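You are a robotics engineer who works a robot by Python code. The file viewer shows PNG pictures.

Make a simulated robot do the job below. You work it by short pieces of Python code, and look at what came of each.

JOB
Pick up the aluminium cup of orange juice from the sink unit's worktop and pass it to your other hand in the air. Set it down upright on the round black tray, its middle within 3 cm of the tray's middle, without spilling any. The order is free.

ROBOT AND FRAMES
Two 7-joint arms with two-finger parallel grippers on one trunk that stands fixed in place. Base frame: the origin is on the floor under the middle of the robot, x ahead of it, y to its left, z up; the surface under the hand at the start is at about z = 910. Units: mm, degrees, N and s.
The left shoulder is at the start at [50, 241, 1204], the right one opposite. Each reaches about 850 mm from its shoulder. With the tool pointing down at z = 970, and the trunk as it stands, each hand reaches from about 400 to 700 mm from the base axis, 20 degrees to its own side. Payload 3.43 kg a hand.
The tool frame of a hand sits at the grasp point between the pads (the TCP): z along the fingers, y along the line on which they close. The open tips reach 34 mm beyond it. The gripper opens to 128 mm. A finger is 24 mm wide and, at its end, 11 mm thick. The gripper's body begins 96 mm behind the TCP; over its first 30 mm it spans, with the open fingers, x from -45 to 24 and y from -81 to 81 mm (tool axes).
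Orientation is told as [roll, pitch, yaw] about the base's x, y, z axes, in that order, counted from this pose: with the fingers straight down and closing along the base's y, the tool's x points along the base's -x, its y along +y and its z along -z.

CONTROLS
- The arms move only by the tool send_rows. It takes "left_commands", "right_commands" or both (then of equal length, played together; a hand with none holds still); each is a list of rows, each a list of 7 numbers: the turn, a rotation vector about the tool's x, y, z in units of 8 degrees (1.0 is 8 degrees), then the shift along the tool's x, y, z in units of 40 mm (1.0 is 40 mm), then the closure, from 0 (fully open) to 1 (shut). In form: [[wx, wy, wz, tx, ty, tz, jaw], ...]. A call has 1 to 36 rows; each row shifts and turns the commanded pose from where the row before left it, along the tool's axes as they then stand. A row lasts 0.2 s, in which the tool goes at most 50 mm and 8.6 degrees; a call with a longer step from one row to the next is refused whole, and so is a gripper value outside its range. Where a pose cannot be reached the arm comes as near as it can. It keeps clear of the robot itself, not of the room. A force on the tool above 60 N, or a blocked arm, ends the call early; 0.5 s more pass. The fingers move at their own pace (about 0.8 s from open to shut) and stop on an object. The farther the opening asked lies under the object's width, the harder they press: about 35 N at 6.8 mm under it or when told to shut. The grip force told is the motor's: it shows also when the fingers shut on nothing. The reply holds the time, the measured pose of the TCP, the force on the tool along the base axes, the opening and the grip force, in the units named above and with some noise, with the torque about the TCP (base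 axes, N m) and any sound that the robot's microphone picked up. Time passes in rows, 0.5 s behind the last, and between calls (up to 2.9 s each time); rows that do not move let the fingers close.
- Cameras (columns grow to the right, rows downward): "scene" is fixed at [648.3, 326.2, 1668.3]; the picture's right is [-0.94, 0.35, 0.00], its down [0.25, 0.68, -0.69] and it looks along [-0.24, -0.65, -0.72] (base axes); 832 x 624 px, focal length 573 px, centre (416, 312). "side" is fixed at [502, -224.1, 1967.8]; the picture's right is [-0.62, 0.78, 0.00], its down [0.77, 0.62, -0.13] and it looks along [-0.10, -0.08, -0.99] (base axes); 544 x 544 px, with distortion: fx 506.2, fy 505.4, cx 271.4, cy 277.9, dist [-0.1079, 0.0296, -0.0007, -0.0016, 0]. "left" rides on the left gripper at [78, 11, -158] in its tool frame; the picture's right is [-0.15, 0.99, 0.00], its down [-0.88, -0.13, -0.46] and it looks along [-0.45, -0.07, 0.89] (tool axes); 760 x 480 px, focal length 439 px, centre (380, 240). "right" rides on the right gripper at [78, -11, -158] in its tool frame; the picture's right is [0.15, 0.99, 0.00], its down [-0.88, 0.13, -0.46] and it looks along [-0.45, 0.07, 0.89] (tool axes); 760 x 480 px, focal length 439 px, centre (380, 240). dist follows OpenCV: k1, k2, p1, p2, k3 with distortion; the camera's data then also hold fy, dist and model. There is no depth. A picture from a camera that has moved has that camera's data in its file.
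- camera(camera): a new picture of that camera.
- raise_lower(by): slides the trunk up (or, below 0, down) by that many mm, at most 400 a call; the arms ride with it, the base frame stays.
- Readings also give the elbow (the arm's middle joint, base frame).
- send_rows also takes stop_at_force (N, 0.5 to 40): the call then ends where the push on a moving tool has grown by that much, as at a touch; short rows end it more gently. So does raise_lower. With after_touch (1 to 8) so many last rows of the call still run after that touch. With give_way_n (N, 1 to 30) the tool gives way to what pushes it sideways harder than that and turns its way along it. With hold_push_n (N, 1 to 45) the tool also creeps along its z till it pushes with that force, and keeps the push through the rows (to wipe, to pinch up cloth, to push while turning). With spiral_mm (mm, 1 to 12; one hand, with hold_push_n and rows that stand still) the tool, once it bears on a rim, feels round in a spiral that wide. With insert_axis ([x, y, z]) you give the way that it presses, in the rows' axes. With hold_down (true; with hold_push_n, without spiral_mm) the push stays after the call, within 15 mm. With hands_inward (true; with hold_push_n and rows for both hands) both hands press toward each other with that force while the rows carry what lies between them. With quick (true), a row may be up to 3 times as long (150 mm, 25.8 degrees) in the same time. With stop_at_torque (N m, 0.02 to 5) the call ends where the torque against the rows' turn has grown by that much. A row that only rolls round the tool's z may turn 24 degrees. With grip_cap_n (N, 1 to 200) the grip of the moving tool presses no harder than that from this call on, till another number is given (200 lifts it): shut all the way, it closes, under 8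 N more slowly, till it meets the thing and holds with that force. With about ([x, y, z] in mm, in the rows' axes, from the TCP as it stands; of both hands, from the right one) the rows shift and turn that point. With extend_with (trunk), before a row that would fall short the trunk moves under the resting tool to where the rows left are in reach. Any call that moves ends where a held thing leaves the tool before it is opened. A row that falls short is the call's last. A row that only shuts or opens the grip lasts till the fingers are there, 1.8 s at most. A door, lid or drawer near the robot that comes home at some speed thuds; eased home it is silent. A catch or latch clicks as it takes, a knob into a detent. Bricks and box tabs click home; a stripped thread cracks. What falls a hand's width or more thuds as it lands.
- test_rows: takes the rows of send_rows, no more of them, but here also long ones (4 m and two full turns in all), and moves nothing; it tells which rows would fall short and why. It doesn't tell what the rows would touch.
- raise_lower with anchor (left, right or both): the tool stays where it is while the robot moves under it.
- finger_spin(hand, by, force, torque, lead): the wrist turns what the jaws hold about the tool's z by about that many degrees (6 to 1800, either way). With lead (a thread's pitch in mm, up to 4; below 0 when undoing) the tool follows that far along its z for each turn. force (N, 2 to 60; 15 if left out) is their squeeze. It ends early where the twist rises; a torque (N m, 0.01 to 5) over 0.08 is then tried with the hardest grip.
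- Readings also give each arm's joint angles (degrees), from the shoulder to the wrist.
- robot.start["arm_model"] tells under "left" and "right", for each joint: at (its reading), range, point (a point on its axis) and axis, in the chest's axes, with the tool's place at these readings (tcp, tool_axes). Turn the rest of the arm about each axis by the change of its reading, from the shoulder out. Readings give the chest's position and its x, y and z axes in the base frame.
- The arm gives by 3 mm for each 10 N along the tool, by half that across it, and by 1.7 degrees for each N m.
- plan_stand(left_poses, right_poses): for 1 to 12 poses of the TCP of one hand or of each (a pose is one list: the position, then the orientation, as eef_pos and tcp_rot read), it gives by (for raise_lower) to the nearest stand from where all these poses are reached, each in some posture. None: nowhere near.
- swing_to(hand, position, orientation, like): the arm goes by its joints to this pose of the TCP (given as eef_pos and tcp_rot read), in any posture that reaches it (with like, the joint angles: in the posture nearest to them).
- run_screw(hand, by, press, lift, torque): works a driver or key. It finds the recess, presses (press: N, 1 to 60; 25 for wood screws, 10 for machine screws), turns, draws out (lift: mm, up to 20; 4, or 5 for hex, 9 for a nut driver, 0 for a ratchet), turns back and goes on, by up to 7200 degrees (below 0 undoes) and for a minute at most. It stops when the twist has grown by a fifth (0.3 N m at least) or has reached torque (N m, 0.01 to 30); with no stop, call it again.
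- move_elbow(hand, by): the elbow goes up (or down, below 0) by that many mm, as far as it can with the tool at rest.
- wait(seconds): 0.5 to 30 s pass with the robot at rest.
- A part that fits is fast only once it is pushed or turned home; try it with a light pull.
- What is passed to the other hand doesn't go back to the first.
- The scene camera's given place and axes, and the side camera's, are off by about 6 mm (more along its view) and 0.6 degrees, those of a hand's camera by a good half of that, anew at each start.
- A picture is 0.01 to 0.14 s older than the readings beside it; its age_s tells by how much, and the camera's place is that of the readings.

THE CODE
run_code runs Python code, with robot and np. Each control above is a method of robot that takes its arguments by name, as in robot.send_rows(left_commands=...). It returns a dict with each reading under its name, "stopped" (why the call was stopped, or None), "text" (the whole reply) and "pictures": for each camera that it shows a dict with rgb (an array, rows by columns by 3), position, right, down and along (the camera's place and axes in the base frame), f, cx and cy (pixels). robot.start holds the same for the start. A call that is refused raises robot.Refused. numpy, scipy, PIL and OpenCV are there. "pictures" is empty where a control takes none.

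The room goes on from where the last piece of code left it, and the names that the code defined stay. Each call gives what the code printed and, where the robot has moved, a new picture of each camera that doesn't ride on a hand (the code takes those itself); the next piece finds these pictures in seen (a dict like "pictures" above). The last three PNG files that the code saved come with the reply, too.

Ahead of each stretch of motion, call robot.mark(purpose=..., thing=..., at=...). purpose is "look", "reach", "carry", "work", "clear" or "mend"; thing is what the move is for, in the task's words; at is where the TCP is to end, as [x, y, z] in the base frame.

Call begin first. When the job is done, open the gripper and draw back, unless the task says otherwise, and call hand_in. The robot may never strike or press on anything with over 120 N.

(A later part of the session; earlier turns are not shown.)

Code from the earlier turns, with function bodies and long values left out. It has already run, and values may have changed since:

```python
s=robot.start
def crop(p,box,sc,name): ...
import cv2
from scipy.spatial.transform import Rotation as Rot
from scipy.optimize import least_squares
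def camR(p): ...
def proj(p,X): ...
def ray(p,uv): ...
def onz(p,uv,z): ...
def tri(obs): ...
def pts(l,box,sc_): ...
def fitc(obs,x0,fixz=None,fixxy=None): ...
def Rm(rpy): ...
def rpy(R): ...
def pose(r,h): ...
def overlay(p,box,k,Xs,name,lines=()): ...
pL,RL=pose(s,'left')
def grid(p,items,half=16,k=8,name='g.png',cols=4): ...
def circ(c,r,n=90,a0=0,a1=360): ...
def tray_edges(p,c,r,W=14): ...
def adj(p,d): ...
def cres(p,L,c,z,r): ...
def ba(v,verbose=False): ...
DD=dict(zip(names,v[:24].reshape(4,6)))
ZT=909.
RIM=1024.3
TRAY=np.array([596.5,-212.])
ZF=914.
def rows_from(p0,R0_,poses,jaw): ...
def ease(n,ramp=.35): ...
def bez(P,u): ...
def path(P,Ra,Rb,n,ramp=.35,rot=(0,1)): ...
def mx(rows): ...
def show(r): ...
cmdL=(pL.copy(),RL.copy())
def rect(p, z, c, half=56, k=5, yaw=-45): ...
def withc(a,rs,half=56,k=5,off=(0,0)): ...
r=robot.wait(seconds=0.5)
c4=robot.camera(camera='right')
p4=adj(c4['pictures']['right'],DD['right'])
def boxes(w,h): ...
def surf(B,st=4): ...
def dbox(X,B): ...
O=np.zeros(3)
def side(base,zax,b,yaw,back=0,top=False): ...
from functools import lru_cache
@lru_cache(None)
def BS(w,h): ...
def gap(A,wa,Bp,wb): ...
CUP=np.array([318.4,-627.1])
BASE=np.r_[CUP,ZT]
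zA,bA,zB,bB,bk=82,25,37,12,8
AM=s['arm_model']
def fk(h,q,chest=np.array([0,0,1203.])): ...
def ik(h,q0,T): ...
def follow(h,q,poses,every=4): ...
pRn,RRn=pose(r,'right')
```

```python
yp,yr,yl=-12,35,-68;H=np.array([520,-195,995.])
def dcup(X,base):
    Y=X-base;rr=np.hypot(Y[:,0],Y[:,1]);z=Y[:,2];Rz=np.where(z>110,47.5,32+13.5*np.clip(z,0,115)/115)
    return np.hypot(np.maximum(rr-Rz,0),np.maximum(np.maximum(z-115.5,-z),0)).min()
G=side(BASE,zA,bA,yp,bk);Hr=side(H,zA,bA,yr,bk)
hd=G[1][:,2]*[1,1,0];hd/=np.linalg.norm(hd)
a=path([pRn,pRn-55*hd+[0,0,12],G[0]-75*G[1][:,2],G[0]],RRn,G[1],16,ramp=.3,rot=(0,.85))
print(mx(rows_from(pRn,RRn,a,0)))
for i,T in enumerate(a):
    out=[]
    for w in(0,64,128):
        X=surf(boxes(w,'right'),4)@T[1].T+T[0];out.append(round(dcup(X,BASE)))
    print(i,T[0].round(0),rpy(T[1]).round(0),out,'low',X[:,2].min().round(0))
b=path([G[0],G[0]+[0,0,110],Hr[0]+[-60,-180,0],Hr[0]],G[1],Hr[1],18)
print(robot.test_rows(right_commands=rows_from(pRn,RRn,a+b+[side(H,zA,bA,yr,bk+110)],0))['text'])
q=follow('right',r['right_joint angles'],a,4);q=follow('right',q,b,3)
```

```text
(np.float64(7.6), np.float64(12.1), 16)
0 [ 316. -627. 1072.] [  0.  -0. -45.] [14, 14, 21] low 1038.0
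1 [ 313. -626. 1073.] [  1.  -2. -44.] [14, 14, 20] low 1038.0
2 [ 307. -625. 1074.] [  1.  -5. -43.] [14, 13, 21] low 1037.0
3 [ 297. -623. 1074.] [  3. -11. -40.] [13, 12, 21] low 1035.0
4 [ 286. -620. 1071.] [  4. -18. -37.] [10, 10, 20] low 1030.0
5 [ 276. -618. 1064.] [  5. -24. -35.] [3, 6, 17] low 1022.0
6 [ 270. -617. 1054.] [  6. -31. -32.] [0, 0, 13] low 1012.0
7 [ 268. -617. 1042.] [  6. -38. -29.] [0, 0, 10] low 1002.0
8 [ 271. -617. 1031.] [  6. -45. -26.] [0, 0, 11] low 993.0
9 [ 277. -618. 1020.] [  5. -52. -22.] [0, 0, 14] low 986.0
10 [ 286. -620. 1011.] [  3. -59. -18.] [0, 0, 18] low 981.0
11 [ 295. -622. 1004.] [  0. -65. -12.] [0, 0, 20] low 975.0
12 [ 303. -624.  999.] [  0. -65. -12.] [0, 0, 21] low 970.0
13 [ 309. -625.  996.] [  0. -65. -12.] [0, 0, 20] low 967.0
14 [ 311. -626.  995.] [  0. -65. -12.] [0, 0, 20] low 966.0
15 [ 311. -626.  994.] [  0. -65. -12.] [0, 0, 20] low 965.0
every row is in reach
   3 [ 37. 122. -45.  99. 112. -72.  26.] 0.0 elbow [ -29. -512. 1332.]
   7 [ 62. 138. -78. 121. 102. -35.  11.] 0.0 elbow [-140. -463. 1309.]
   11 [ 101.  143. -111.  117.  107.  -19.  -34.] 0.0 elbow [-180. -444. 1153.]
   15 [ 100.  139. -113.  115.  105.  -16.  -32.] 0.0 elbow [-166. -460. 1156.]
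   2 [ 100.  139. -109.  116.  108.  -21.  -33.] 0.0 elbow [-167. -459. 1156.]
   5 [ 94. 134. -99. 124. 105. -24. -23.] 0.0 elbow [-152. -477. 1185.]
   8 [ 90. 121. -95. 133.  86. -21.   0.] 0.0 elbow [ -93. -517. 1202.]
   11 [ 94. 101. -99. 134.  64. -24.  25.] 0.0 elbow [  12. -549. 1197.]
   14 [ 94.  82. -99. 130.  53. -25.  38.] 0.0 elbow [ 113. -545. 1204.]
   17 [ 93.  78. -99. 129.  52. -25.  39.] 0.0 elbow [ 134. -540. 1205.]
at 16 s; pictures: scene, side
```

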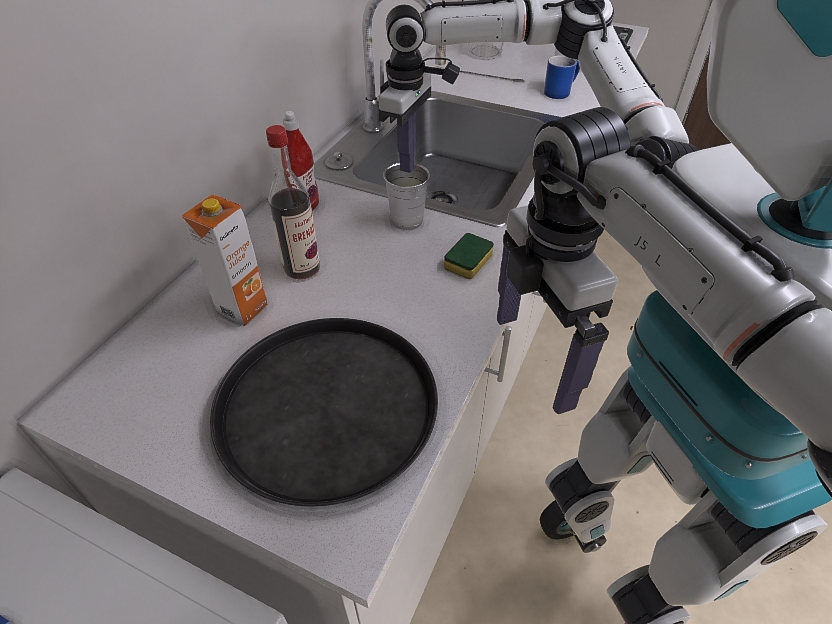

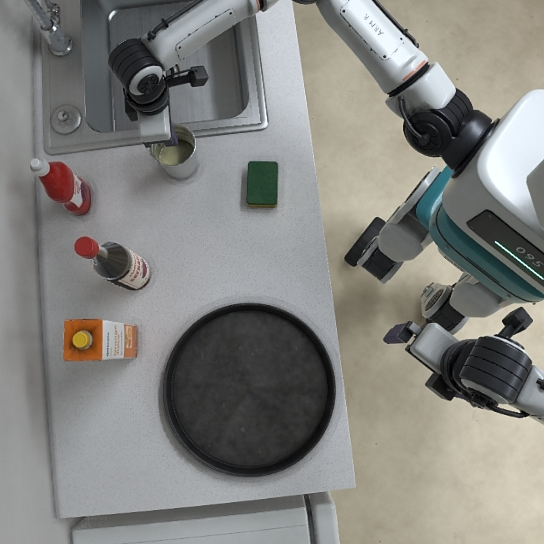

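```python
preR=side(BASE,zA,bA,yp,bk+85)
a=path([pRn,pRn-45*hd+[0,0,18],preR[0]-12*hd+[0,0,45],preR[0]],RRn,G[1],14,ramp=.28)
rows=rows_from(pRn,RRn,a,0);print(mx(rows))
cl=[[round(dcup(surf(boxes(w,'right'),4)@T[1].T+T[0],BASE)) for w in(0,64,128)] for T in a];print(cl)
t=robot.test_rows(right_commands=rows_from(pRn,RRn,a+[G],0));print(t['text'])
if np.min(cl)>=9 and t['text'].startswith('every') and mx(rows)[0]<8.6:
    robot.mark(purpose='mend',thing='aluminium cup of orange juice',at=G[0].tolist())
    r=robot.send_rows(right_commands=rows);cmdR=a[-1];show(r)
    c5=robot.camera(camera='right');p5=adj(c5['pictures']['right'],DD['right'])
    overlay(p5,(0,0,760,480),2,np.vstack([circ([*CUP,RIM],47.5,36),circ([*CUP,ZT+2],33,24)]),'a.png')
```

```text
(np.float64(7.1), np.float64(11.7), 14)
[[14, 14, 21], [15, 15, 21], [16, 16, 23], [18, 17, 25], [18, 19, 28], [18, 21, 30], [17, 20, 32], [17, 20, 33], [16, 20, 34], [13, 18, 34], [9, 15, 33], [4, 12, 33], [3, 11, 33], [2, 11, 33]]
right hand would fall short: row 10, 11, 12, 13, 14, 15 (row 10: joint 2 at its end (1 is at the shoulder); short by 8.0 mm and 5.0 degrees; another posture of the arm reaches the last pose; with extend_with the robot looks for a place from which the rows are in reach)
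at 16 s; pictures: scene, side
```

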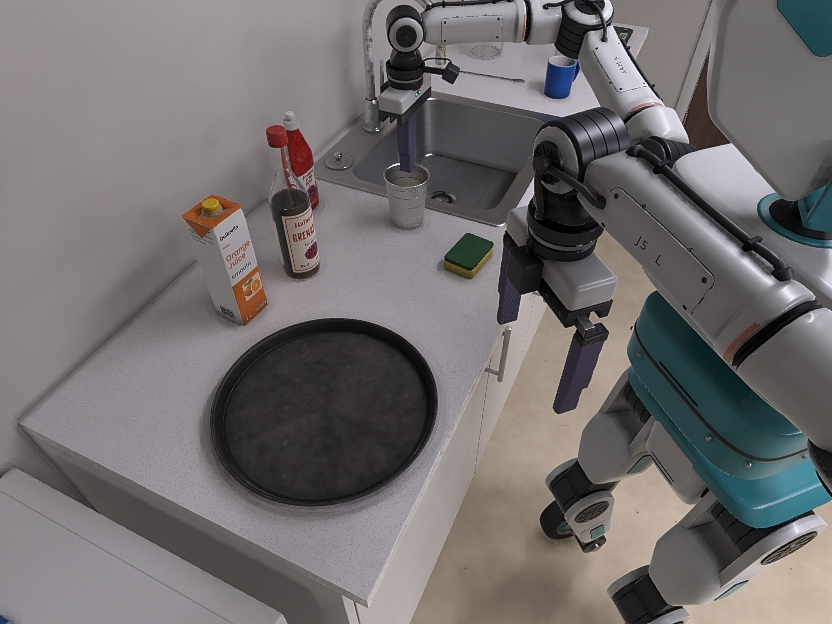

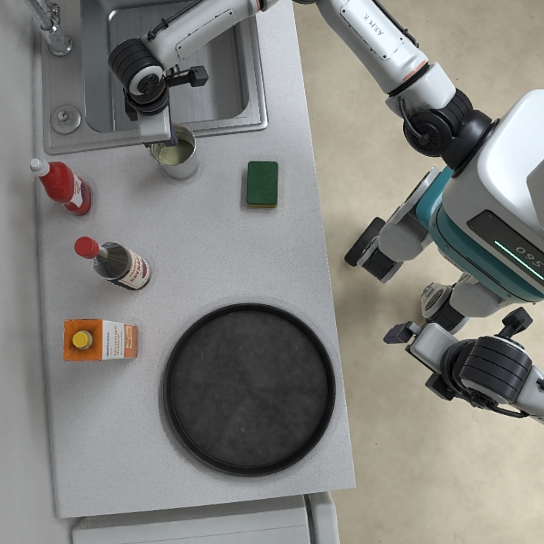

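```python
for yp in(-12,-18,-24):
  for hb in(35,55):
    G=side(BASE,zA,bA,yp,bk);hd=G[1][:,2]*[1,1,0];hd/=np.linalg.norm(hd)
    pe=np.r_[CUP,1060]-hb*hd
    a=path([pRn,(pRn+pe)/2+[0,0,8],pe],RRn,G[1],14,ramp=.28)
    a2=path([pe,G[0]-25*G[1][:,2]+[0,0,8],G[0]],G[1],G[1],6,ramp=.45)
    b=path([G[0],G[0]+[0,0,110],Hr[0]+[-60,-180,0],Hr[0]],G[1],Hr[1],15)
    cl=min(dcup(surf(boxes(w,'right'),4)@T[1].T+T[0],BASE) for w in(0,64,128) for T in a)
    cl2=min(dcup(surf(boxes(128,'right'),4)@T[1].T+T[0],BASE) for T in a2)
    print(yp,hb,round(cl),round(cl2),mx(rows_from(pRn,RRn,a+a2+b,0)),robot.test_rows(right_commands=rows_from(pRn,RRn,a+a2+b+[side(H,zA,bA,yr,bk+100)],0))['text'][:150])
    q=follow('right',r['right_joint angles'],a,14);q=follow('right',q,a2,6)
```

```text
-12 35 6 17 (np.float64(7.1), np.float64(52.3), 35) every row is in reach
   13 [ 95. 145. -99. 120. 110. -24. -30.] 0.0 elbow [-191. -436. 1180.]
   5 [  99.  138. -113.  115.  106.  -15.  -33.] 0.0 elbow [-165. -461. 1160.]
-12 55 7 17 (np.float64(7.1), np.float64(52.3), 35) every row is in reach
   13 [ 82. 147. -98. 122. 138. -17. -54.] 0.0 elbow [-197. -427. 1236.]
   5 [  88.  135. -111.  115.  136.   -7.  -57.] 0.0 elbow [-156. -473. 1204.]
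-18 35 7 17 (np.float64(6.9), np.float64(52.2), 35) every row is in reach
   13 [ 64. 142. -95. 126.  82.   4.  12.] 0.0 elbow [-162. -446. 1302.]
   5 [  57.  129. -102.  120.  109.   18.  -15.] 0.0 elbow [-104. -494. 1297.]
-18 55 7 17 (np.float64(6.9), np.float64(52.2), 35) every row is in reach
   13 [ 73. 147. -98. 127. 137.  -4. -47.] 0.5 elbow [-189. -427. 1274.]
   5 [  77.  133. -109.  120.  135.    6.  -49.] 0.0 elbow [-143. -482. 1241.]
-24 35 7 17 (np.float64(6.7), np.float64(52.1), 35) every row is in reach
   13 [ 84. 144. -99. 131.  49. -16.  40.] 0.0 elbow [-189. -438. 1225.]
   5 [ 101.  139. -115.  124.   37.  -19.   40.] 0.0 elbow [-167. -457. 1153.]
-24 55 8 17 (np.float64(6.7), np.float64(52.1), 35) every row is in reach
   13 [ 71. 147. -98. 133.  10.  -8.  83.] 0.2 elbow [-187. -427. 1281.]
   5 [  86.  134. -112.  124.    3.  -14.   81.] 0.0 elbow [-154. -475. 1210.]
at 16 s; pictures: scene, side
```

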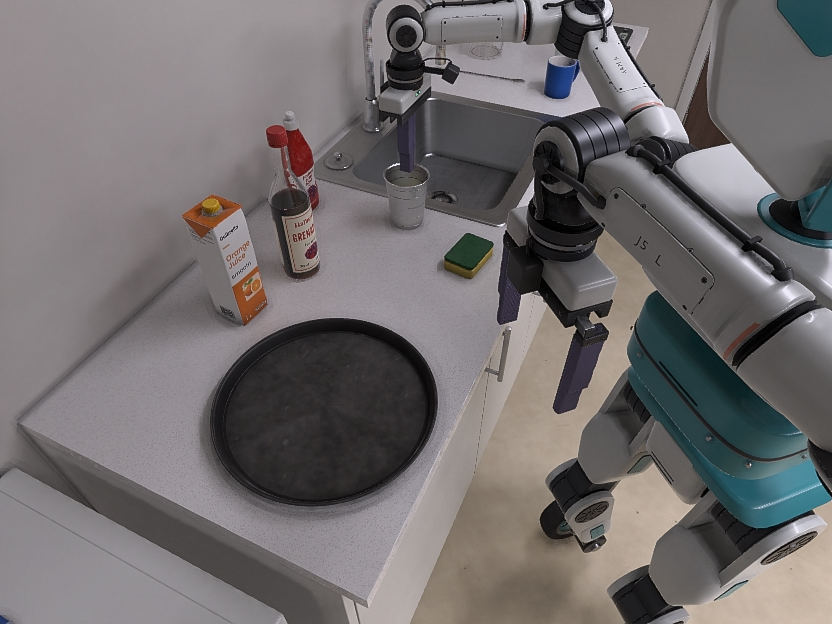

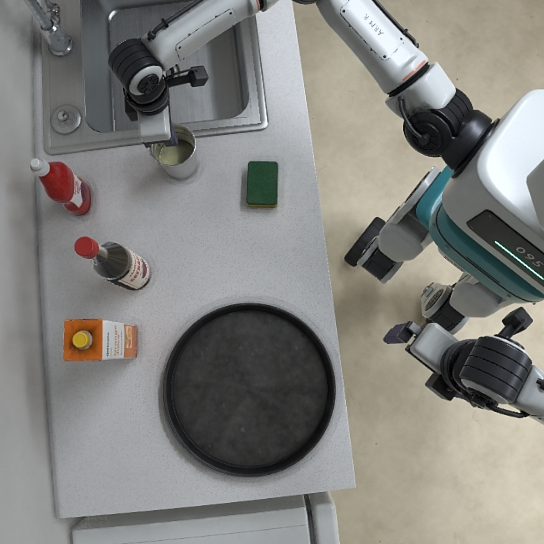

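```python
yp=-13
G=side(BASE,zA,bA,yp,bk);hd=G[1][:,2]*[1,1,0];hd/=np.linalg.norm(hd)
pe=np.r_[CUP,1064]-25*hd
a=path([pRn,(pRn+pe)/2+[0,0,12],pe],RRn,G[1],15,ramp=.3)
a2=path([pe,G[0]-15*G[1][:,2]+[0,0,12],G[0]],G[1],G[1],6,ramp=.45)
t=robot.test_rows(right_commands=rows_from(pRn,RRn,a+a2,0));print(t['text'])
if t['text'].startswith('every'):
    robot.mark(purpose='mend',thing='aluminium cup of orange juice',at=G[0].tolist())
    r=robot.send_rows(right_commands=rows_from(pRn,RRn,a,0));cmdR=a[-1];show(r);print(pe)
    c5=robot.camera(camera='right');p5=adj(c5['pictures']['right'],DD['right'])
    overlay(p5,(0,0,760,480),2,np.vstack([circ([*CUP,RIM],47.5,36),circ([*CUP,ZT+2],33,24)]),'a.png')
```

```text
every row is in reach
stopped None
time 18.9
left_eef_pos [372.7, -21.3, 1185.8]
left_tcp_rot [0.0, 0.0, -0.1]
left_force [0.2, -0.3, -0.5]
left_torque [0.03, 0.0, 0.04]
left_width 127.9
left_grip_force 0.0
left_joint angles [122.0, 9.0, -87.5, 87.6, 121.5, -98.2, 81.5]
left_elbow [314.9, 270.1, 1368.9]
right_eef_pos [294.5, -622.2, 1064.5]
right_tcp_rot [-0.3, -64.9, -12.5]
right_force [-0.3, 0.5, 0.5]
right_torque [-0.04, -0.01, 0.0]
right_width 127.5
right_grip_force 0.0
right_joint angles [90.7, 142.5, -97.9, 120.6, 108.1, -20.7, -24.9]
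right_elbow [-185.0, -447.3, 1200.4]
right joints allow a turn about the tool's z of [240.0, -150.0]
trunk travel left (down, up) [-375.0, 26.0]
chest position [-0.4, -0.5, 1202.8]
[ 294.04074838 -621.47622364 1064.        ]
at 19 s; pictures: scene, side, a.png
```

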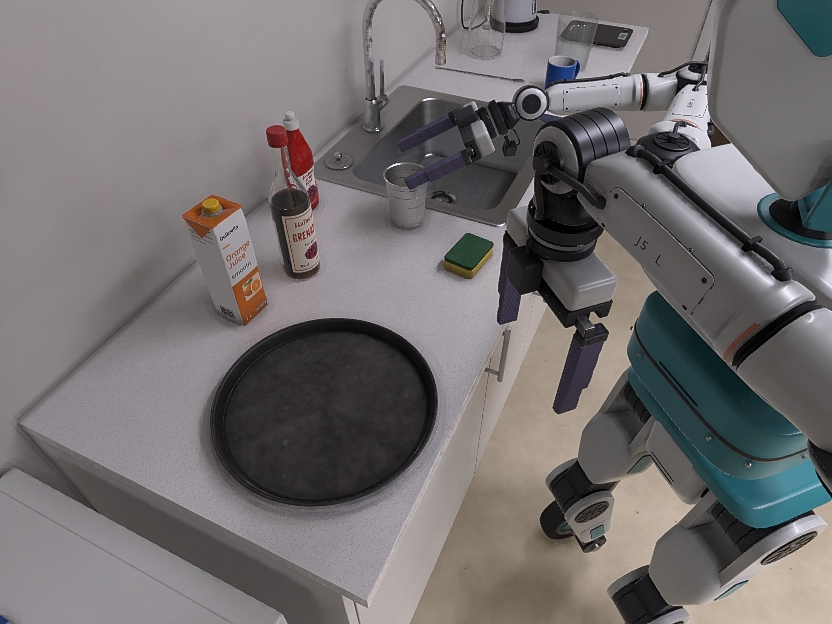

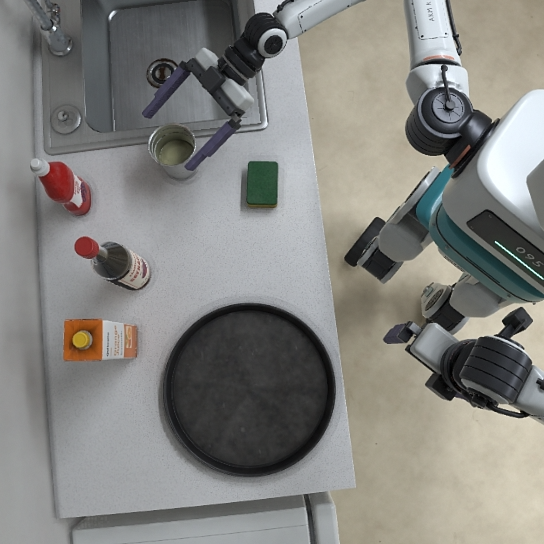

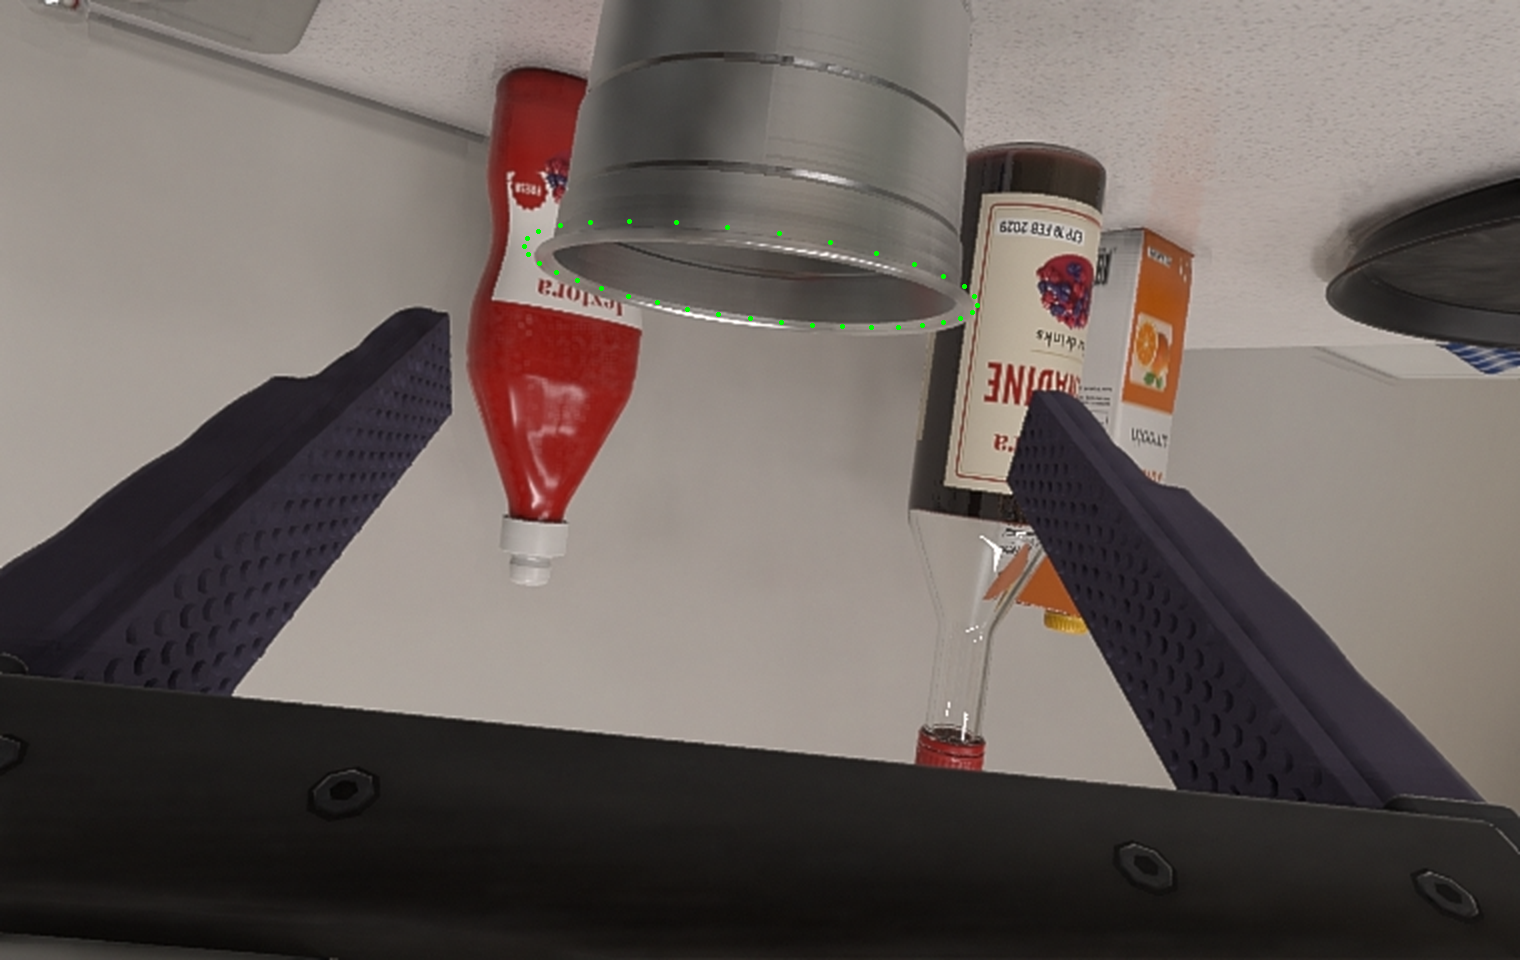

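```python
CUP=CUP+1.1*G[1][:2,1];RIM=1025.3;BASE=np.r_[CUP,ZT+.5]
G=side(BASE,zA,bA,yp,bk)
a2=path([cmdR[0],G[0]-15*G[1][:,2]+[0,0,12],G[0]],G[1],G[1],6,ramp=.45)
r=robot.send_rows(right_commands=rows_from(*cmdR,a2,0));cmdR=a2[-1]
p,R=pose(r,'right');print(r['stopped'],r['time'],p,r['right_tcp_rot'],(R.T@(G[0]-p)).round(1))
c6=robot.camera(camera='right');p6=adj(c6['pictures']['right'],DD['right'])
overlay(p6,(0,0,760,480),2,np.vstack([circ([*CUP,RIM],47.5,36),circ([*CUP,ZT+2],33,24)]),'a.png')
if r['stopped'] is None and np.linalg.norm(G[0]-p)<3:
    r=robot.send_rows(right_commands=[[0,0,0,0,0,0,1]]*2,grip_cap_n=6);show(r)
    c7=robot.camera(camera='right');p7=adj(c7['pictures']['right'],DD['right'])
    overlay(p7,(0,0,760,480),2,np.vstack([circ([*CUP,RIM],47.5,36),circ([*CUP,ZT+2],33,24)]),'b.png')
```

```text
None 20.4 [ 311.7 -625.5  995. ] [-0.3, -64.9, -12.4] [ 0.3  1.1 -0.3]
stopped None
time 24.4
left_eef_pos [372.7, -21.4, 1185.8]
left_tcp_rot [0.0, 0.0, -0.1]
left_force [0.3, -0.5, 1.3]
left_mean force [-0.06, -0.13, -0.04]
left_torque [-0.04, -0.03, 0.02]
left_width 127.9
left_grip_force 0.0
left_joint angles [122.0, 9.0, -87.5, 87.6, 121.5, -98.2, 81.5]
left_elbow [314.9, 270.1, 1368.9]
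right_eef_pos [311.4, -625.9, 995.0]
right_tcp_rot [-0.3, -64.9, -12.7]
right_force [-0.9, -0.5, 1.3]
right_mean force [-0.12, -0.16, -0.01]
right_torque [0.06, -0.02, -0.02]
right_width 81.2
right_grip_force 5.7
right_joint angles [96.1, 137.6, -112.3, 116.1, 104.6, -12.4, -29.1]
right_elbow [-163.7, -465.3, 1174.9]
right joints allow a turn about the tool's z of [250.0, -150.0]
trunk travel left (down, up) [-375.0, 26.0]
chest position [-0.3, -0.5, 1202.8]
at 24 s; pictures: scene, side, a.png, b.png
```

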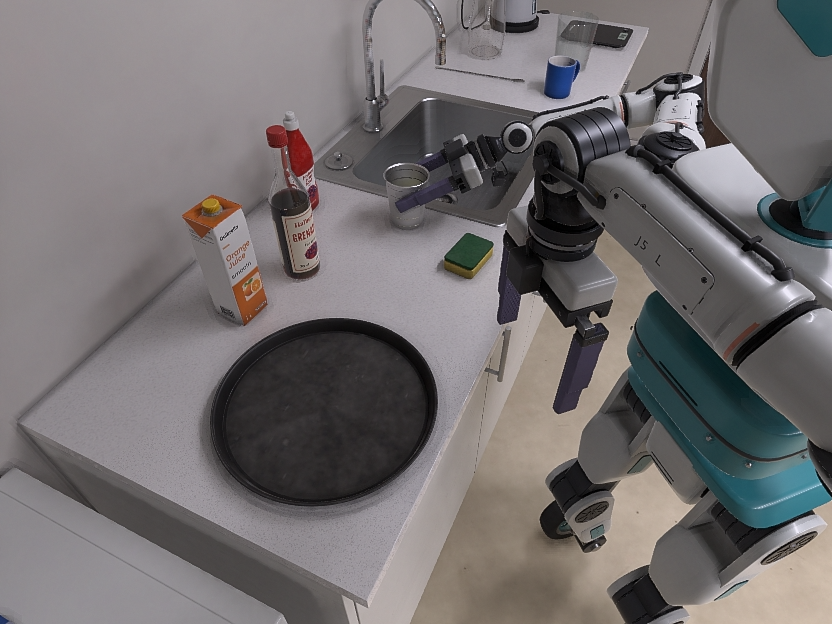

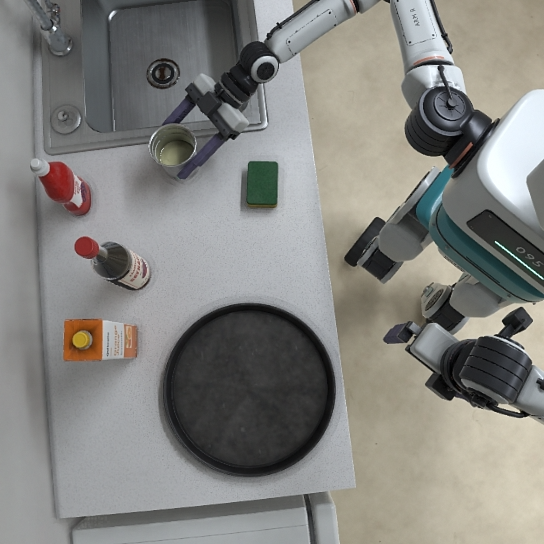

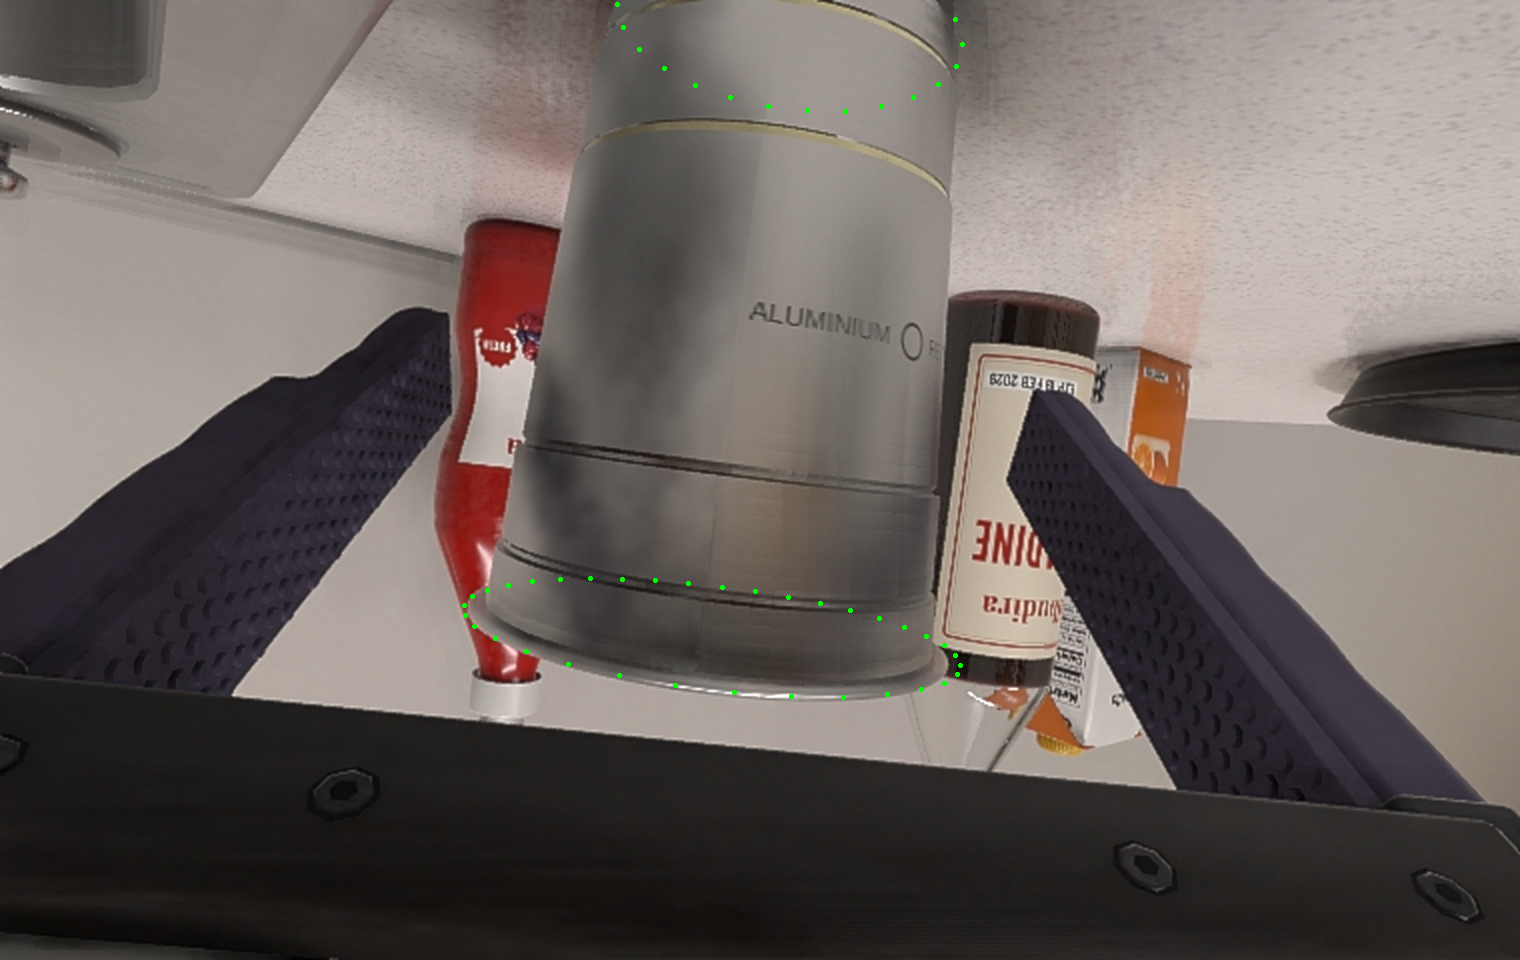

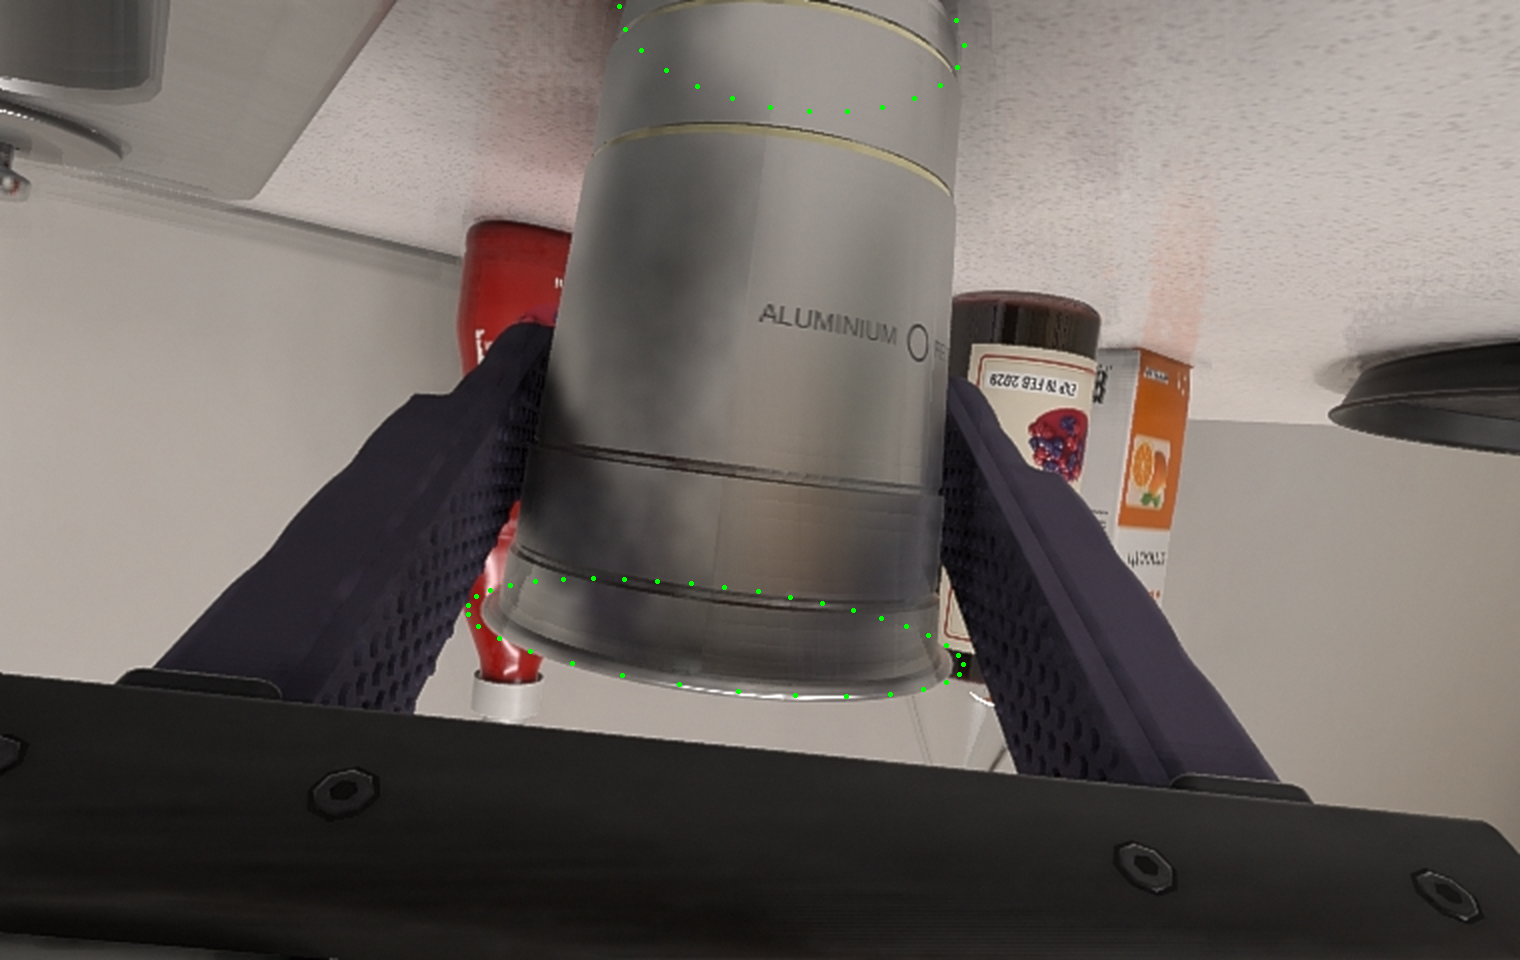

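```python
Hr=side(H,zA,bA,yr,bk)
robot.mark(purpose='carry',thing='aluminium cup of orange juice',at=Hr[0].tolist())
a=path([cmdR[0],cmdR[0]+[0,0,14]],cmdR[1],cmdR[1],4,ramp=.5)
r=robot.send_rows(right_commands=rows_from(*cmdR,a,1)+[[0,0,0,0,0,0,1]]*3);cmdR=a[-1];show(r)
c8=robot.camera(camera='right');p8=adj(c8['pictures']['right'],DD['right'])
dz=np.array(r['right_eef_pos'])-[311.4,-625.9,995.0]
overlay(p8,(0,0,760,480),2,np.vstack([circ([*CUP,RIM],47.5,36),circ([*CUP,ZT+2],33,24)])+dz,'b.png')
```

```text
stopped None
time 25.9
left_eef_pos [372.9, -21.5, 1185.7]
left_tcp_rot [0.0, 0.0, -0.1]
left_force [-0.2, -0.5, -0.6]
left_mean force [0.12, 0.07, 0.01]
left_torque [-0.02, 0.01, 0.02]
left_width 127.9
left_grip_force 0.2
left_joint angles [122.0, 9.0, -87.5, 87.6, 121.5, -98.2, 81.5]
left_elbow [314.9, 270.1, 1368.9]
right_eef_pos [309.9, -626.7, 1009.0]
right_tcp_rot [-0.4, -64.8, -12.6]
right_force [0.6, -0.2, -1.7]
right_mean force [-0.05, 0.07, -2.3]
right_torque [-0.01, 0.03, 0.02]
right_width 81.2
right_grip_force 5.7
right_joint angles [94.0, 137.7, -109.3, 116.9, 104.5, -13.2, -27.1]
right_elbow [-165.8, -462.0, 1181.6]
right joints allow a turn about the tool's z of [250.0, -150.0]
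trunk travel left (down, up) [-375.0, 26.0]
chest position [-0.2, -0.7, 1202.8]
at 26 s; pictures: scene, side, b.png
```

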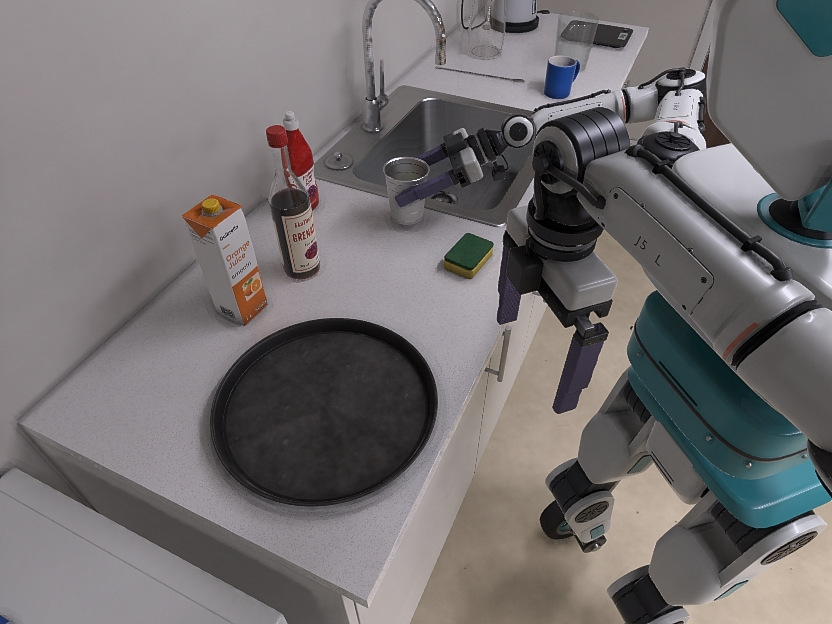

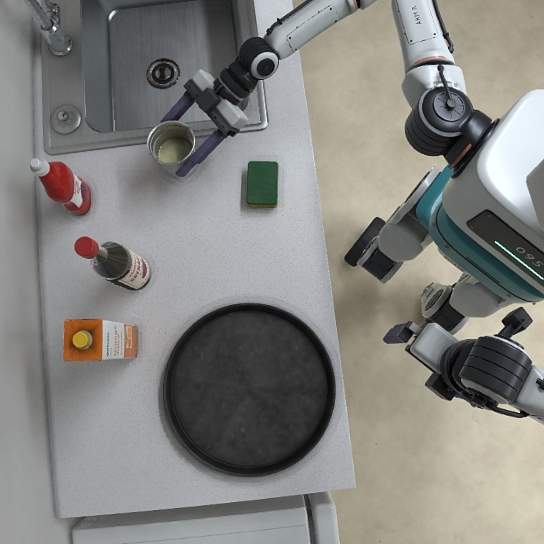

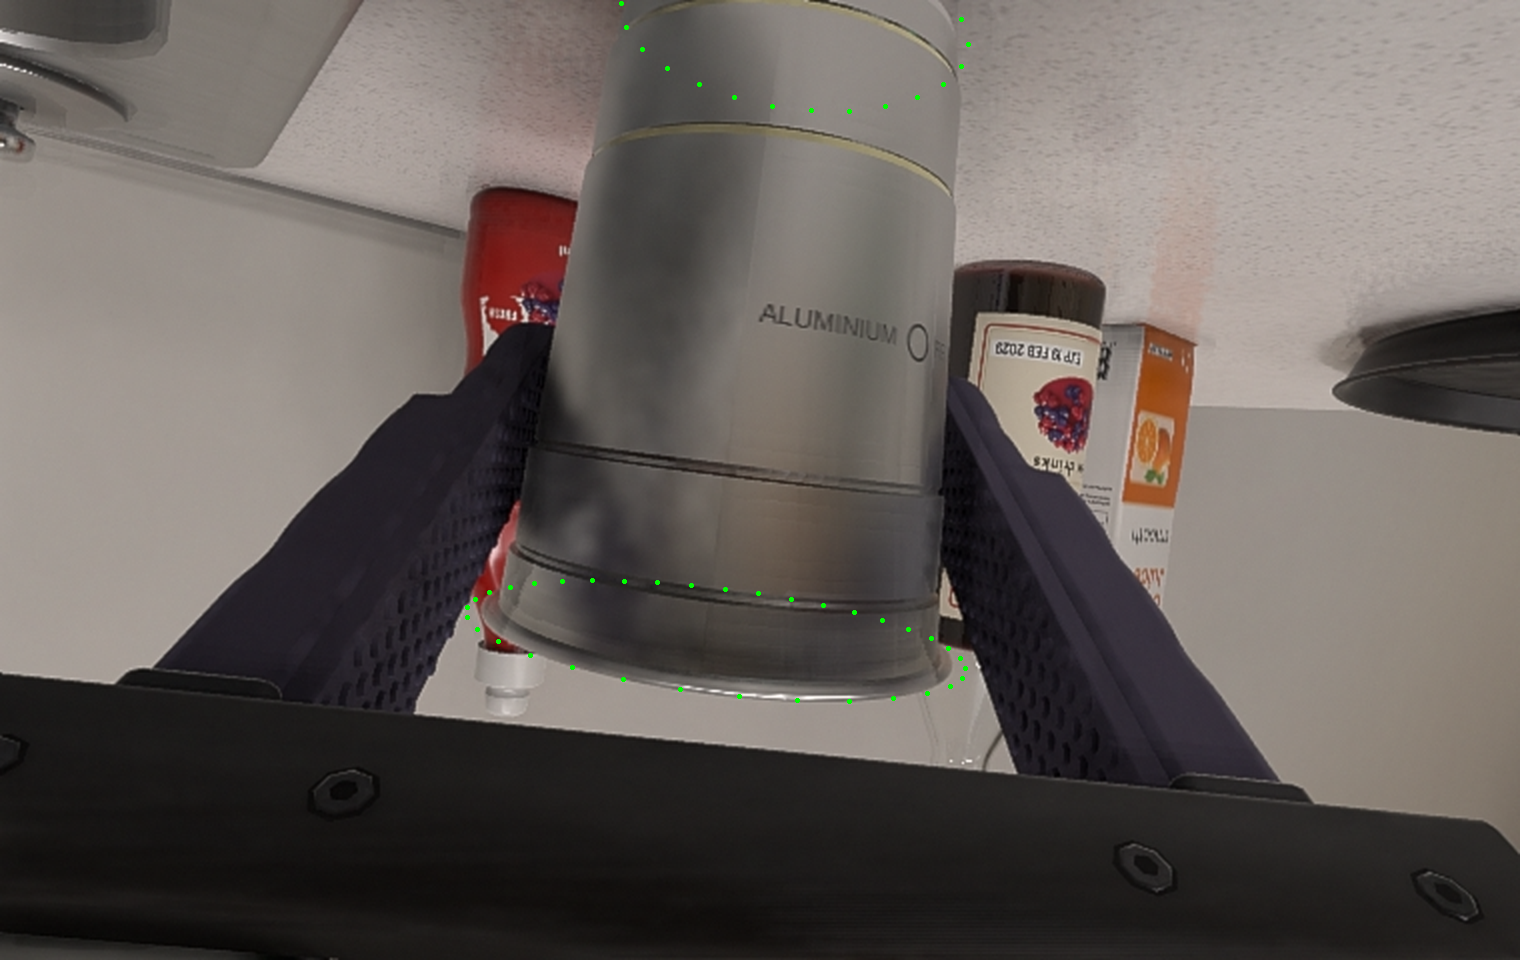

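```python
preL=side(H,zB,bB,yl,bk+110,True)
c=path([cmdL[0],preL[0]+[-20,30,70],preL[0]],cmdL[1],preL[1],21,ramp=.22)
rows=rows_from(*cmdL,c,0);print(mx(rows),preL[0].round(0))
ylp=-58
rest=[side(H,zB,bB,yl,bk,True),side(np.r_[TRAY,ZF+40],zB,bB,ylp,bk,True),side(np.r_[TRAY,ZF],zB,bB,ylp,bk,True),side(np.r_[TRAY,ZF+40],zB,bB,ylp,bk+100,True)]
t=robot.test_rows(left_commands=rows_from(*cmdL,c+rest,0));print(t['text'])
print('lowest',min((surf(boxes(128,'left'),8)@T[1].T+T[0])[:,2].min() for T in c))
if t['text'].startswith('every') and mx(rows)[0]<8.6:
    robot.mark(purpose='reach',thing='aluminium cup of orange juice',at=preL[0].tolist())
    r=robot.send_rows(left_commands=rows,grip_cap_n=6);cmdL=c[-1];show(r)
    c9=robot.camera(camera='right');p9=adj(c9['pictures']['right'],DD['right'])
    cl=robot.camera(camera='left');pl2=adj(cl['pictures']['left'],DD['left'])
    def shift(pa,pb,box=(370,140,470,190)):
        f=lambda p:cv2.cvtColor(p['rgb'],cv2.COLOR_RGB2GRAY).astype(np.float32)[box[1]:box[3],box[0]:box[2]]
        return np.round(cv2.phaseCorrelate(f(pa),f(pb),cv2.createHanningWindow((box[2]-box[0],box[3]-box[1]),cv2.CV_32F))[0],2)
    print('slip px',shift(p7,p8),shift(p7,p9))
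    overlay(pl2,(0,0,760,480),2,np.vstack([circ([*TRAY,932],174,72),circ([*TRAY,ZF],157,72)]),'a.png')
```

```text
(np.float64(7.8), np.float64(11.1), 21) [ 477.  -88. 1057.]
every row is in reach
lowest 1030.5201646005116
stopped None
time 30.6
left_eef_pos [476.8, -86.7, 1054.9]
left_tcp_rot [-0.1, 78.1, 112.1]
left_force [-0.2, -0.1, 0.7]
left_torque [-0.01, 0.0, 0.01]
left_width 127.9
left_grip_force 0.0
left_joint angles [98.3, 31.4, -119.9, 112.3, 126.8, 18.3, 144.0]
left_elbow [320.7, 388.7, 1238.7]
right_eef_pos [310.0, -626.7, 1009.0]
right_tcp_rot [-0.4, -64.8, -12.6]
right_force [-0.4, -0.3, -1.9]
right_torque [0.03, 0.02, 0.01]
right_width 81.2
right_grip_force 5.1
right_joint angles [94.6, 137.7, -110.2, 116.6, 104.5, -12.9, -27.7]
right_elbow [-164.7, -462.2, 1184.7]
left joints allow a turn about the tool's z of [340.0, -70.0]
trunk travel left (down, up) [-375.0, 26.0]
chest position [0.1, 0.1, 1207.9]
slip px [-0.04 -0.03] [-0.03 -0.01]
at 31 s; pictures: scene, side, a.png
```

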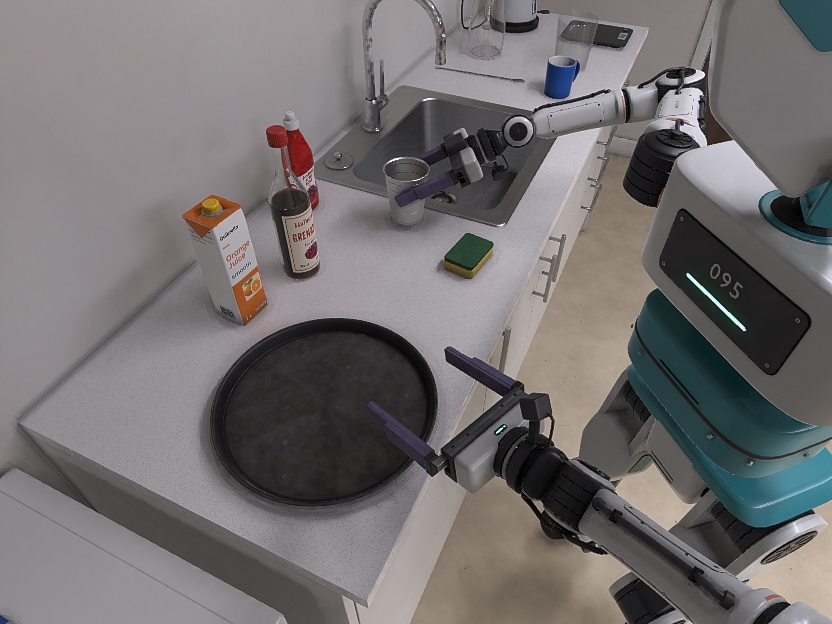

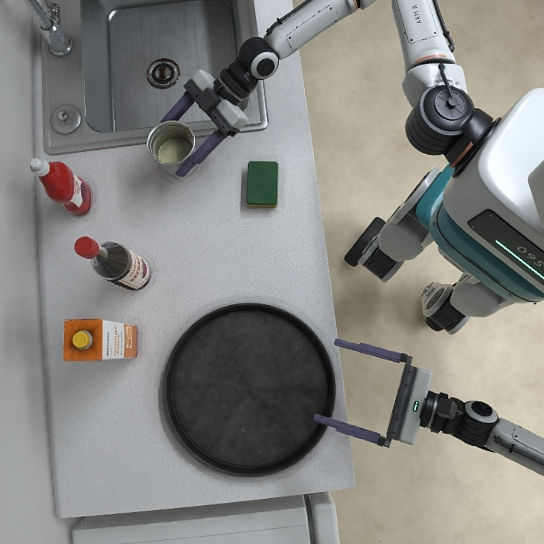

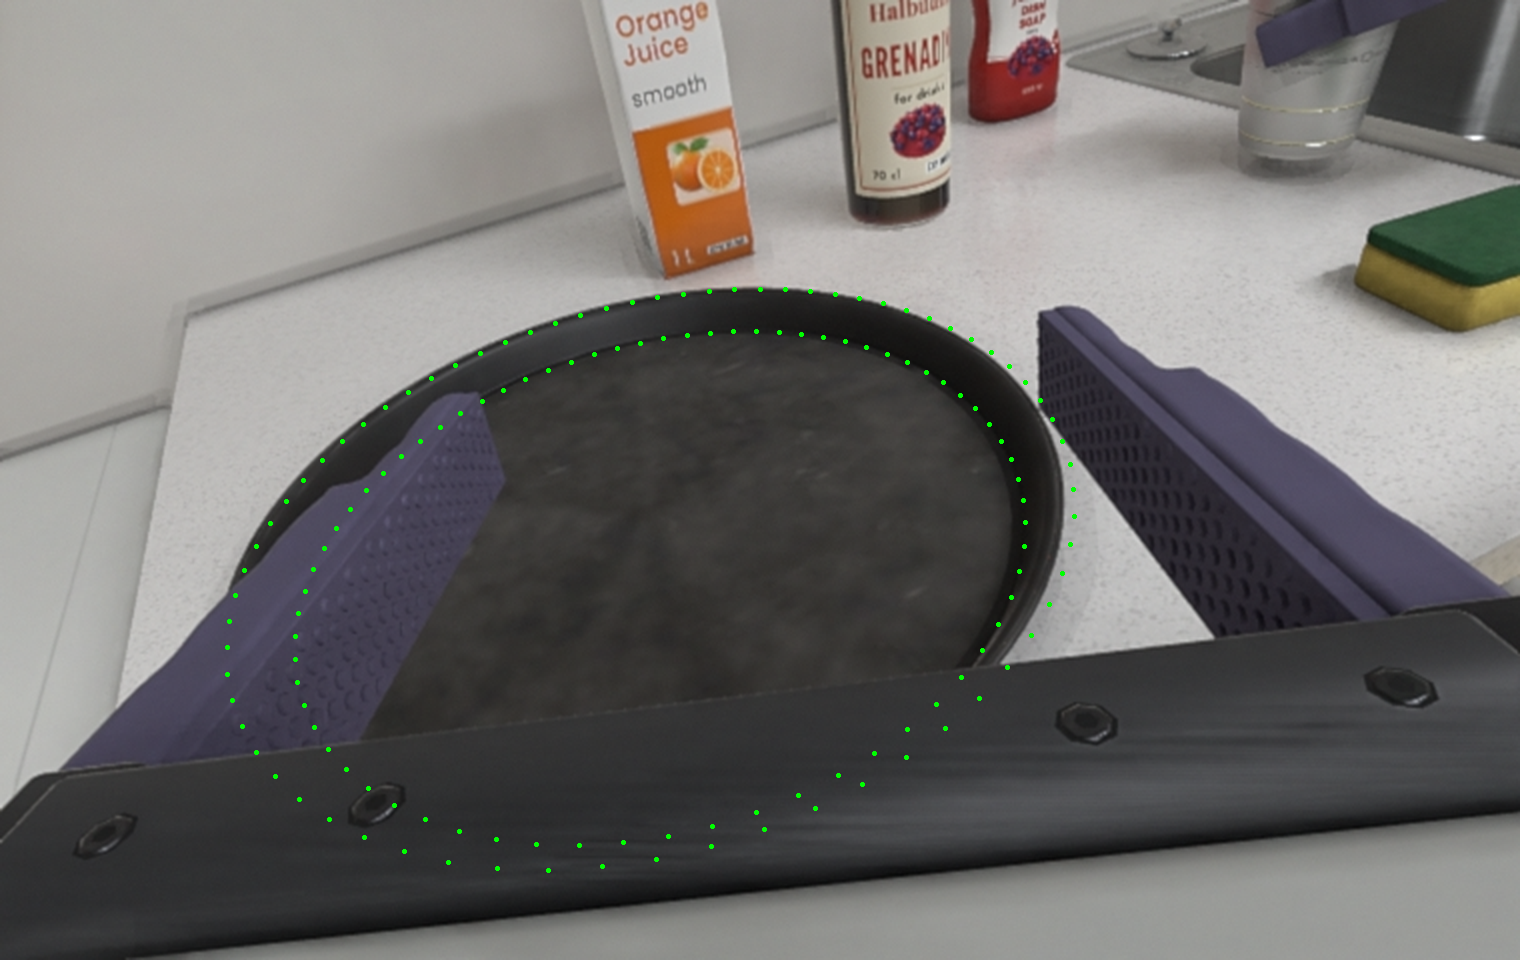

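```python
TRAY=np.array([599.5,-210.5])
b=path([cmdR[0],cmdR[0]+[15,15,85],Hr[0]+[-50,-190,0],Hr[0]],cmdR[1],Hr[1],22,ramp=.35)
rows=rows_from(*cmdR,b,1);print(mx(rows))
cupT=G[1].T@(BASE-G[0])
tilt=[np.degrees(np.arccos(np.clip((T[1]@G[1].T)[2,2],-1,1))) for T in b]
gp=min(gap(T,82,cmdL,128) for T in b[10:]);XLh=surf(boxes(128,'left'),4)@cmdL[1].T+cmdL[0]
gc=min(dcup(XLh,T[0]+T[1]@cupT) for T in b)
gb=min(np.hypot(*((surf(boxes(82,'right'),6)@T[1].T+T[0])[:,:2]-[564,-551]).T).min() for T in b)
print('tilt',max(tilt),'hands',gp,'cup-left',gc,'bottle',gb,[ (T[0]+T[1]@cupT).round(0).tolist() for T in b[::3]])
t=robot.test_rows(right_commands=rows);print(t['text'])
if t['text'].startswith('every') and gp>12 and gc>12:
    robot.mark(purpose='carry',thing='aluminium cup of orange juice',at=Hr[0].tolist())
    r=robot.send_rows(right_commands=rows);cmdR=b[-1];show(r);print(Hr[0])
    c10=robot.camera(camera='right');p10=adj(c10['pictures']['right'],DD['right'])
    cl=robot.camera(camera='left');pl3=adj(cl['pictures']['left'],DD['left'])
    print('slip px',shift(p7,p10))
    p,R=pose(r,'right');B=p+R@cupT;print('cup base',B)
    overlay(pl3,(0,0,760,480),2,np.vstack([circ(B+[0,0,115.5],47,36),circ(B+[0,0,2],33,24)]),'a.png')
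    overlay(p10,(0,0,760,480),2,np.vstack([circ(B+[0,0,115.5],47,36),circ(B+[0,0,2],33,24)]),'b.png')
```

```text
(np.float64(3.4), np.float64(34.7), 22)
tilt 1.2074182697257333e-06 hands 37.84564789603233 cup-left 62.28206926127613 bottle 120.9999459820745 [[319.0, -626.0, 924.0], [327.0, -615.0, 946.0], [366.0, -551.0, 980.0], [416.0, -460.0, 992.0], [460.0, -365.0, 996.0], [498.0, -269.0, 995.0], [517.0, -207.0, 995.0], [520.0, -195.0, 995.0]]
every row is in reach
stopped None
time 35.2
left_eef_pos [477.0, -86.7, 1054.7]
left_tcp_rot [-0.3, 78.2, 111.9]
left_force [0.6, 0.3, -0.3]
left_torque [-0.02, -0.02, -0.02]
left_width 127.9
left_grip_force 0.0
left_joint angles [97.7, 31.4, -119.8, 112.0, 126.3, 18.3, 143.9]
left_elbow [323.4, 388.6, 1239.0]
right_eef_pos [516.6, -200.0, 1079.3]
right_tcp_rot [-0.1, -65.0, 35.0]
right_force [-0.7, 0.6, -1.5]
right_torque [-0.02, 0.0, 0.03]
right_width 81.3
right_grip_force 5.6
right_joint angles [85.3, 77.9, -91.5, 128.2, 51.0, -25.7, 38.4]
right_elbow [135.8, -539.9, 1204.5]
right joints allow a turn about the tool's z of [140.0, -240.0]
trunk travel left (down, up) [-379.0, 22.0]
chest position [-0.5, -0.2, 1211.3]
[ 514.06076899 -199.15869433 1080.38094609]
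slip px [-0.06  0.8 ]
cup base [ 522.58188351 -195.90232241  993.91908136]
at 35 s; pictures: scene, side, a.png, b.png
```

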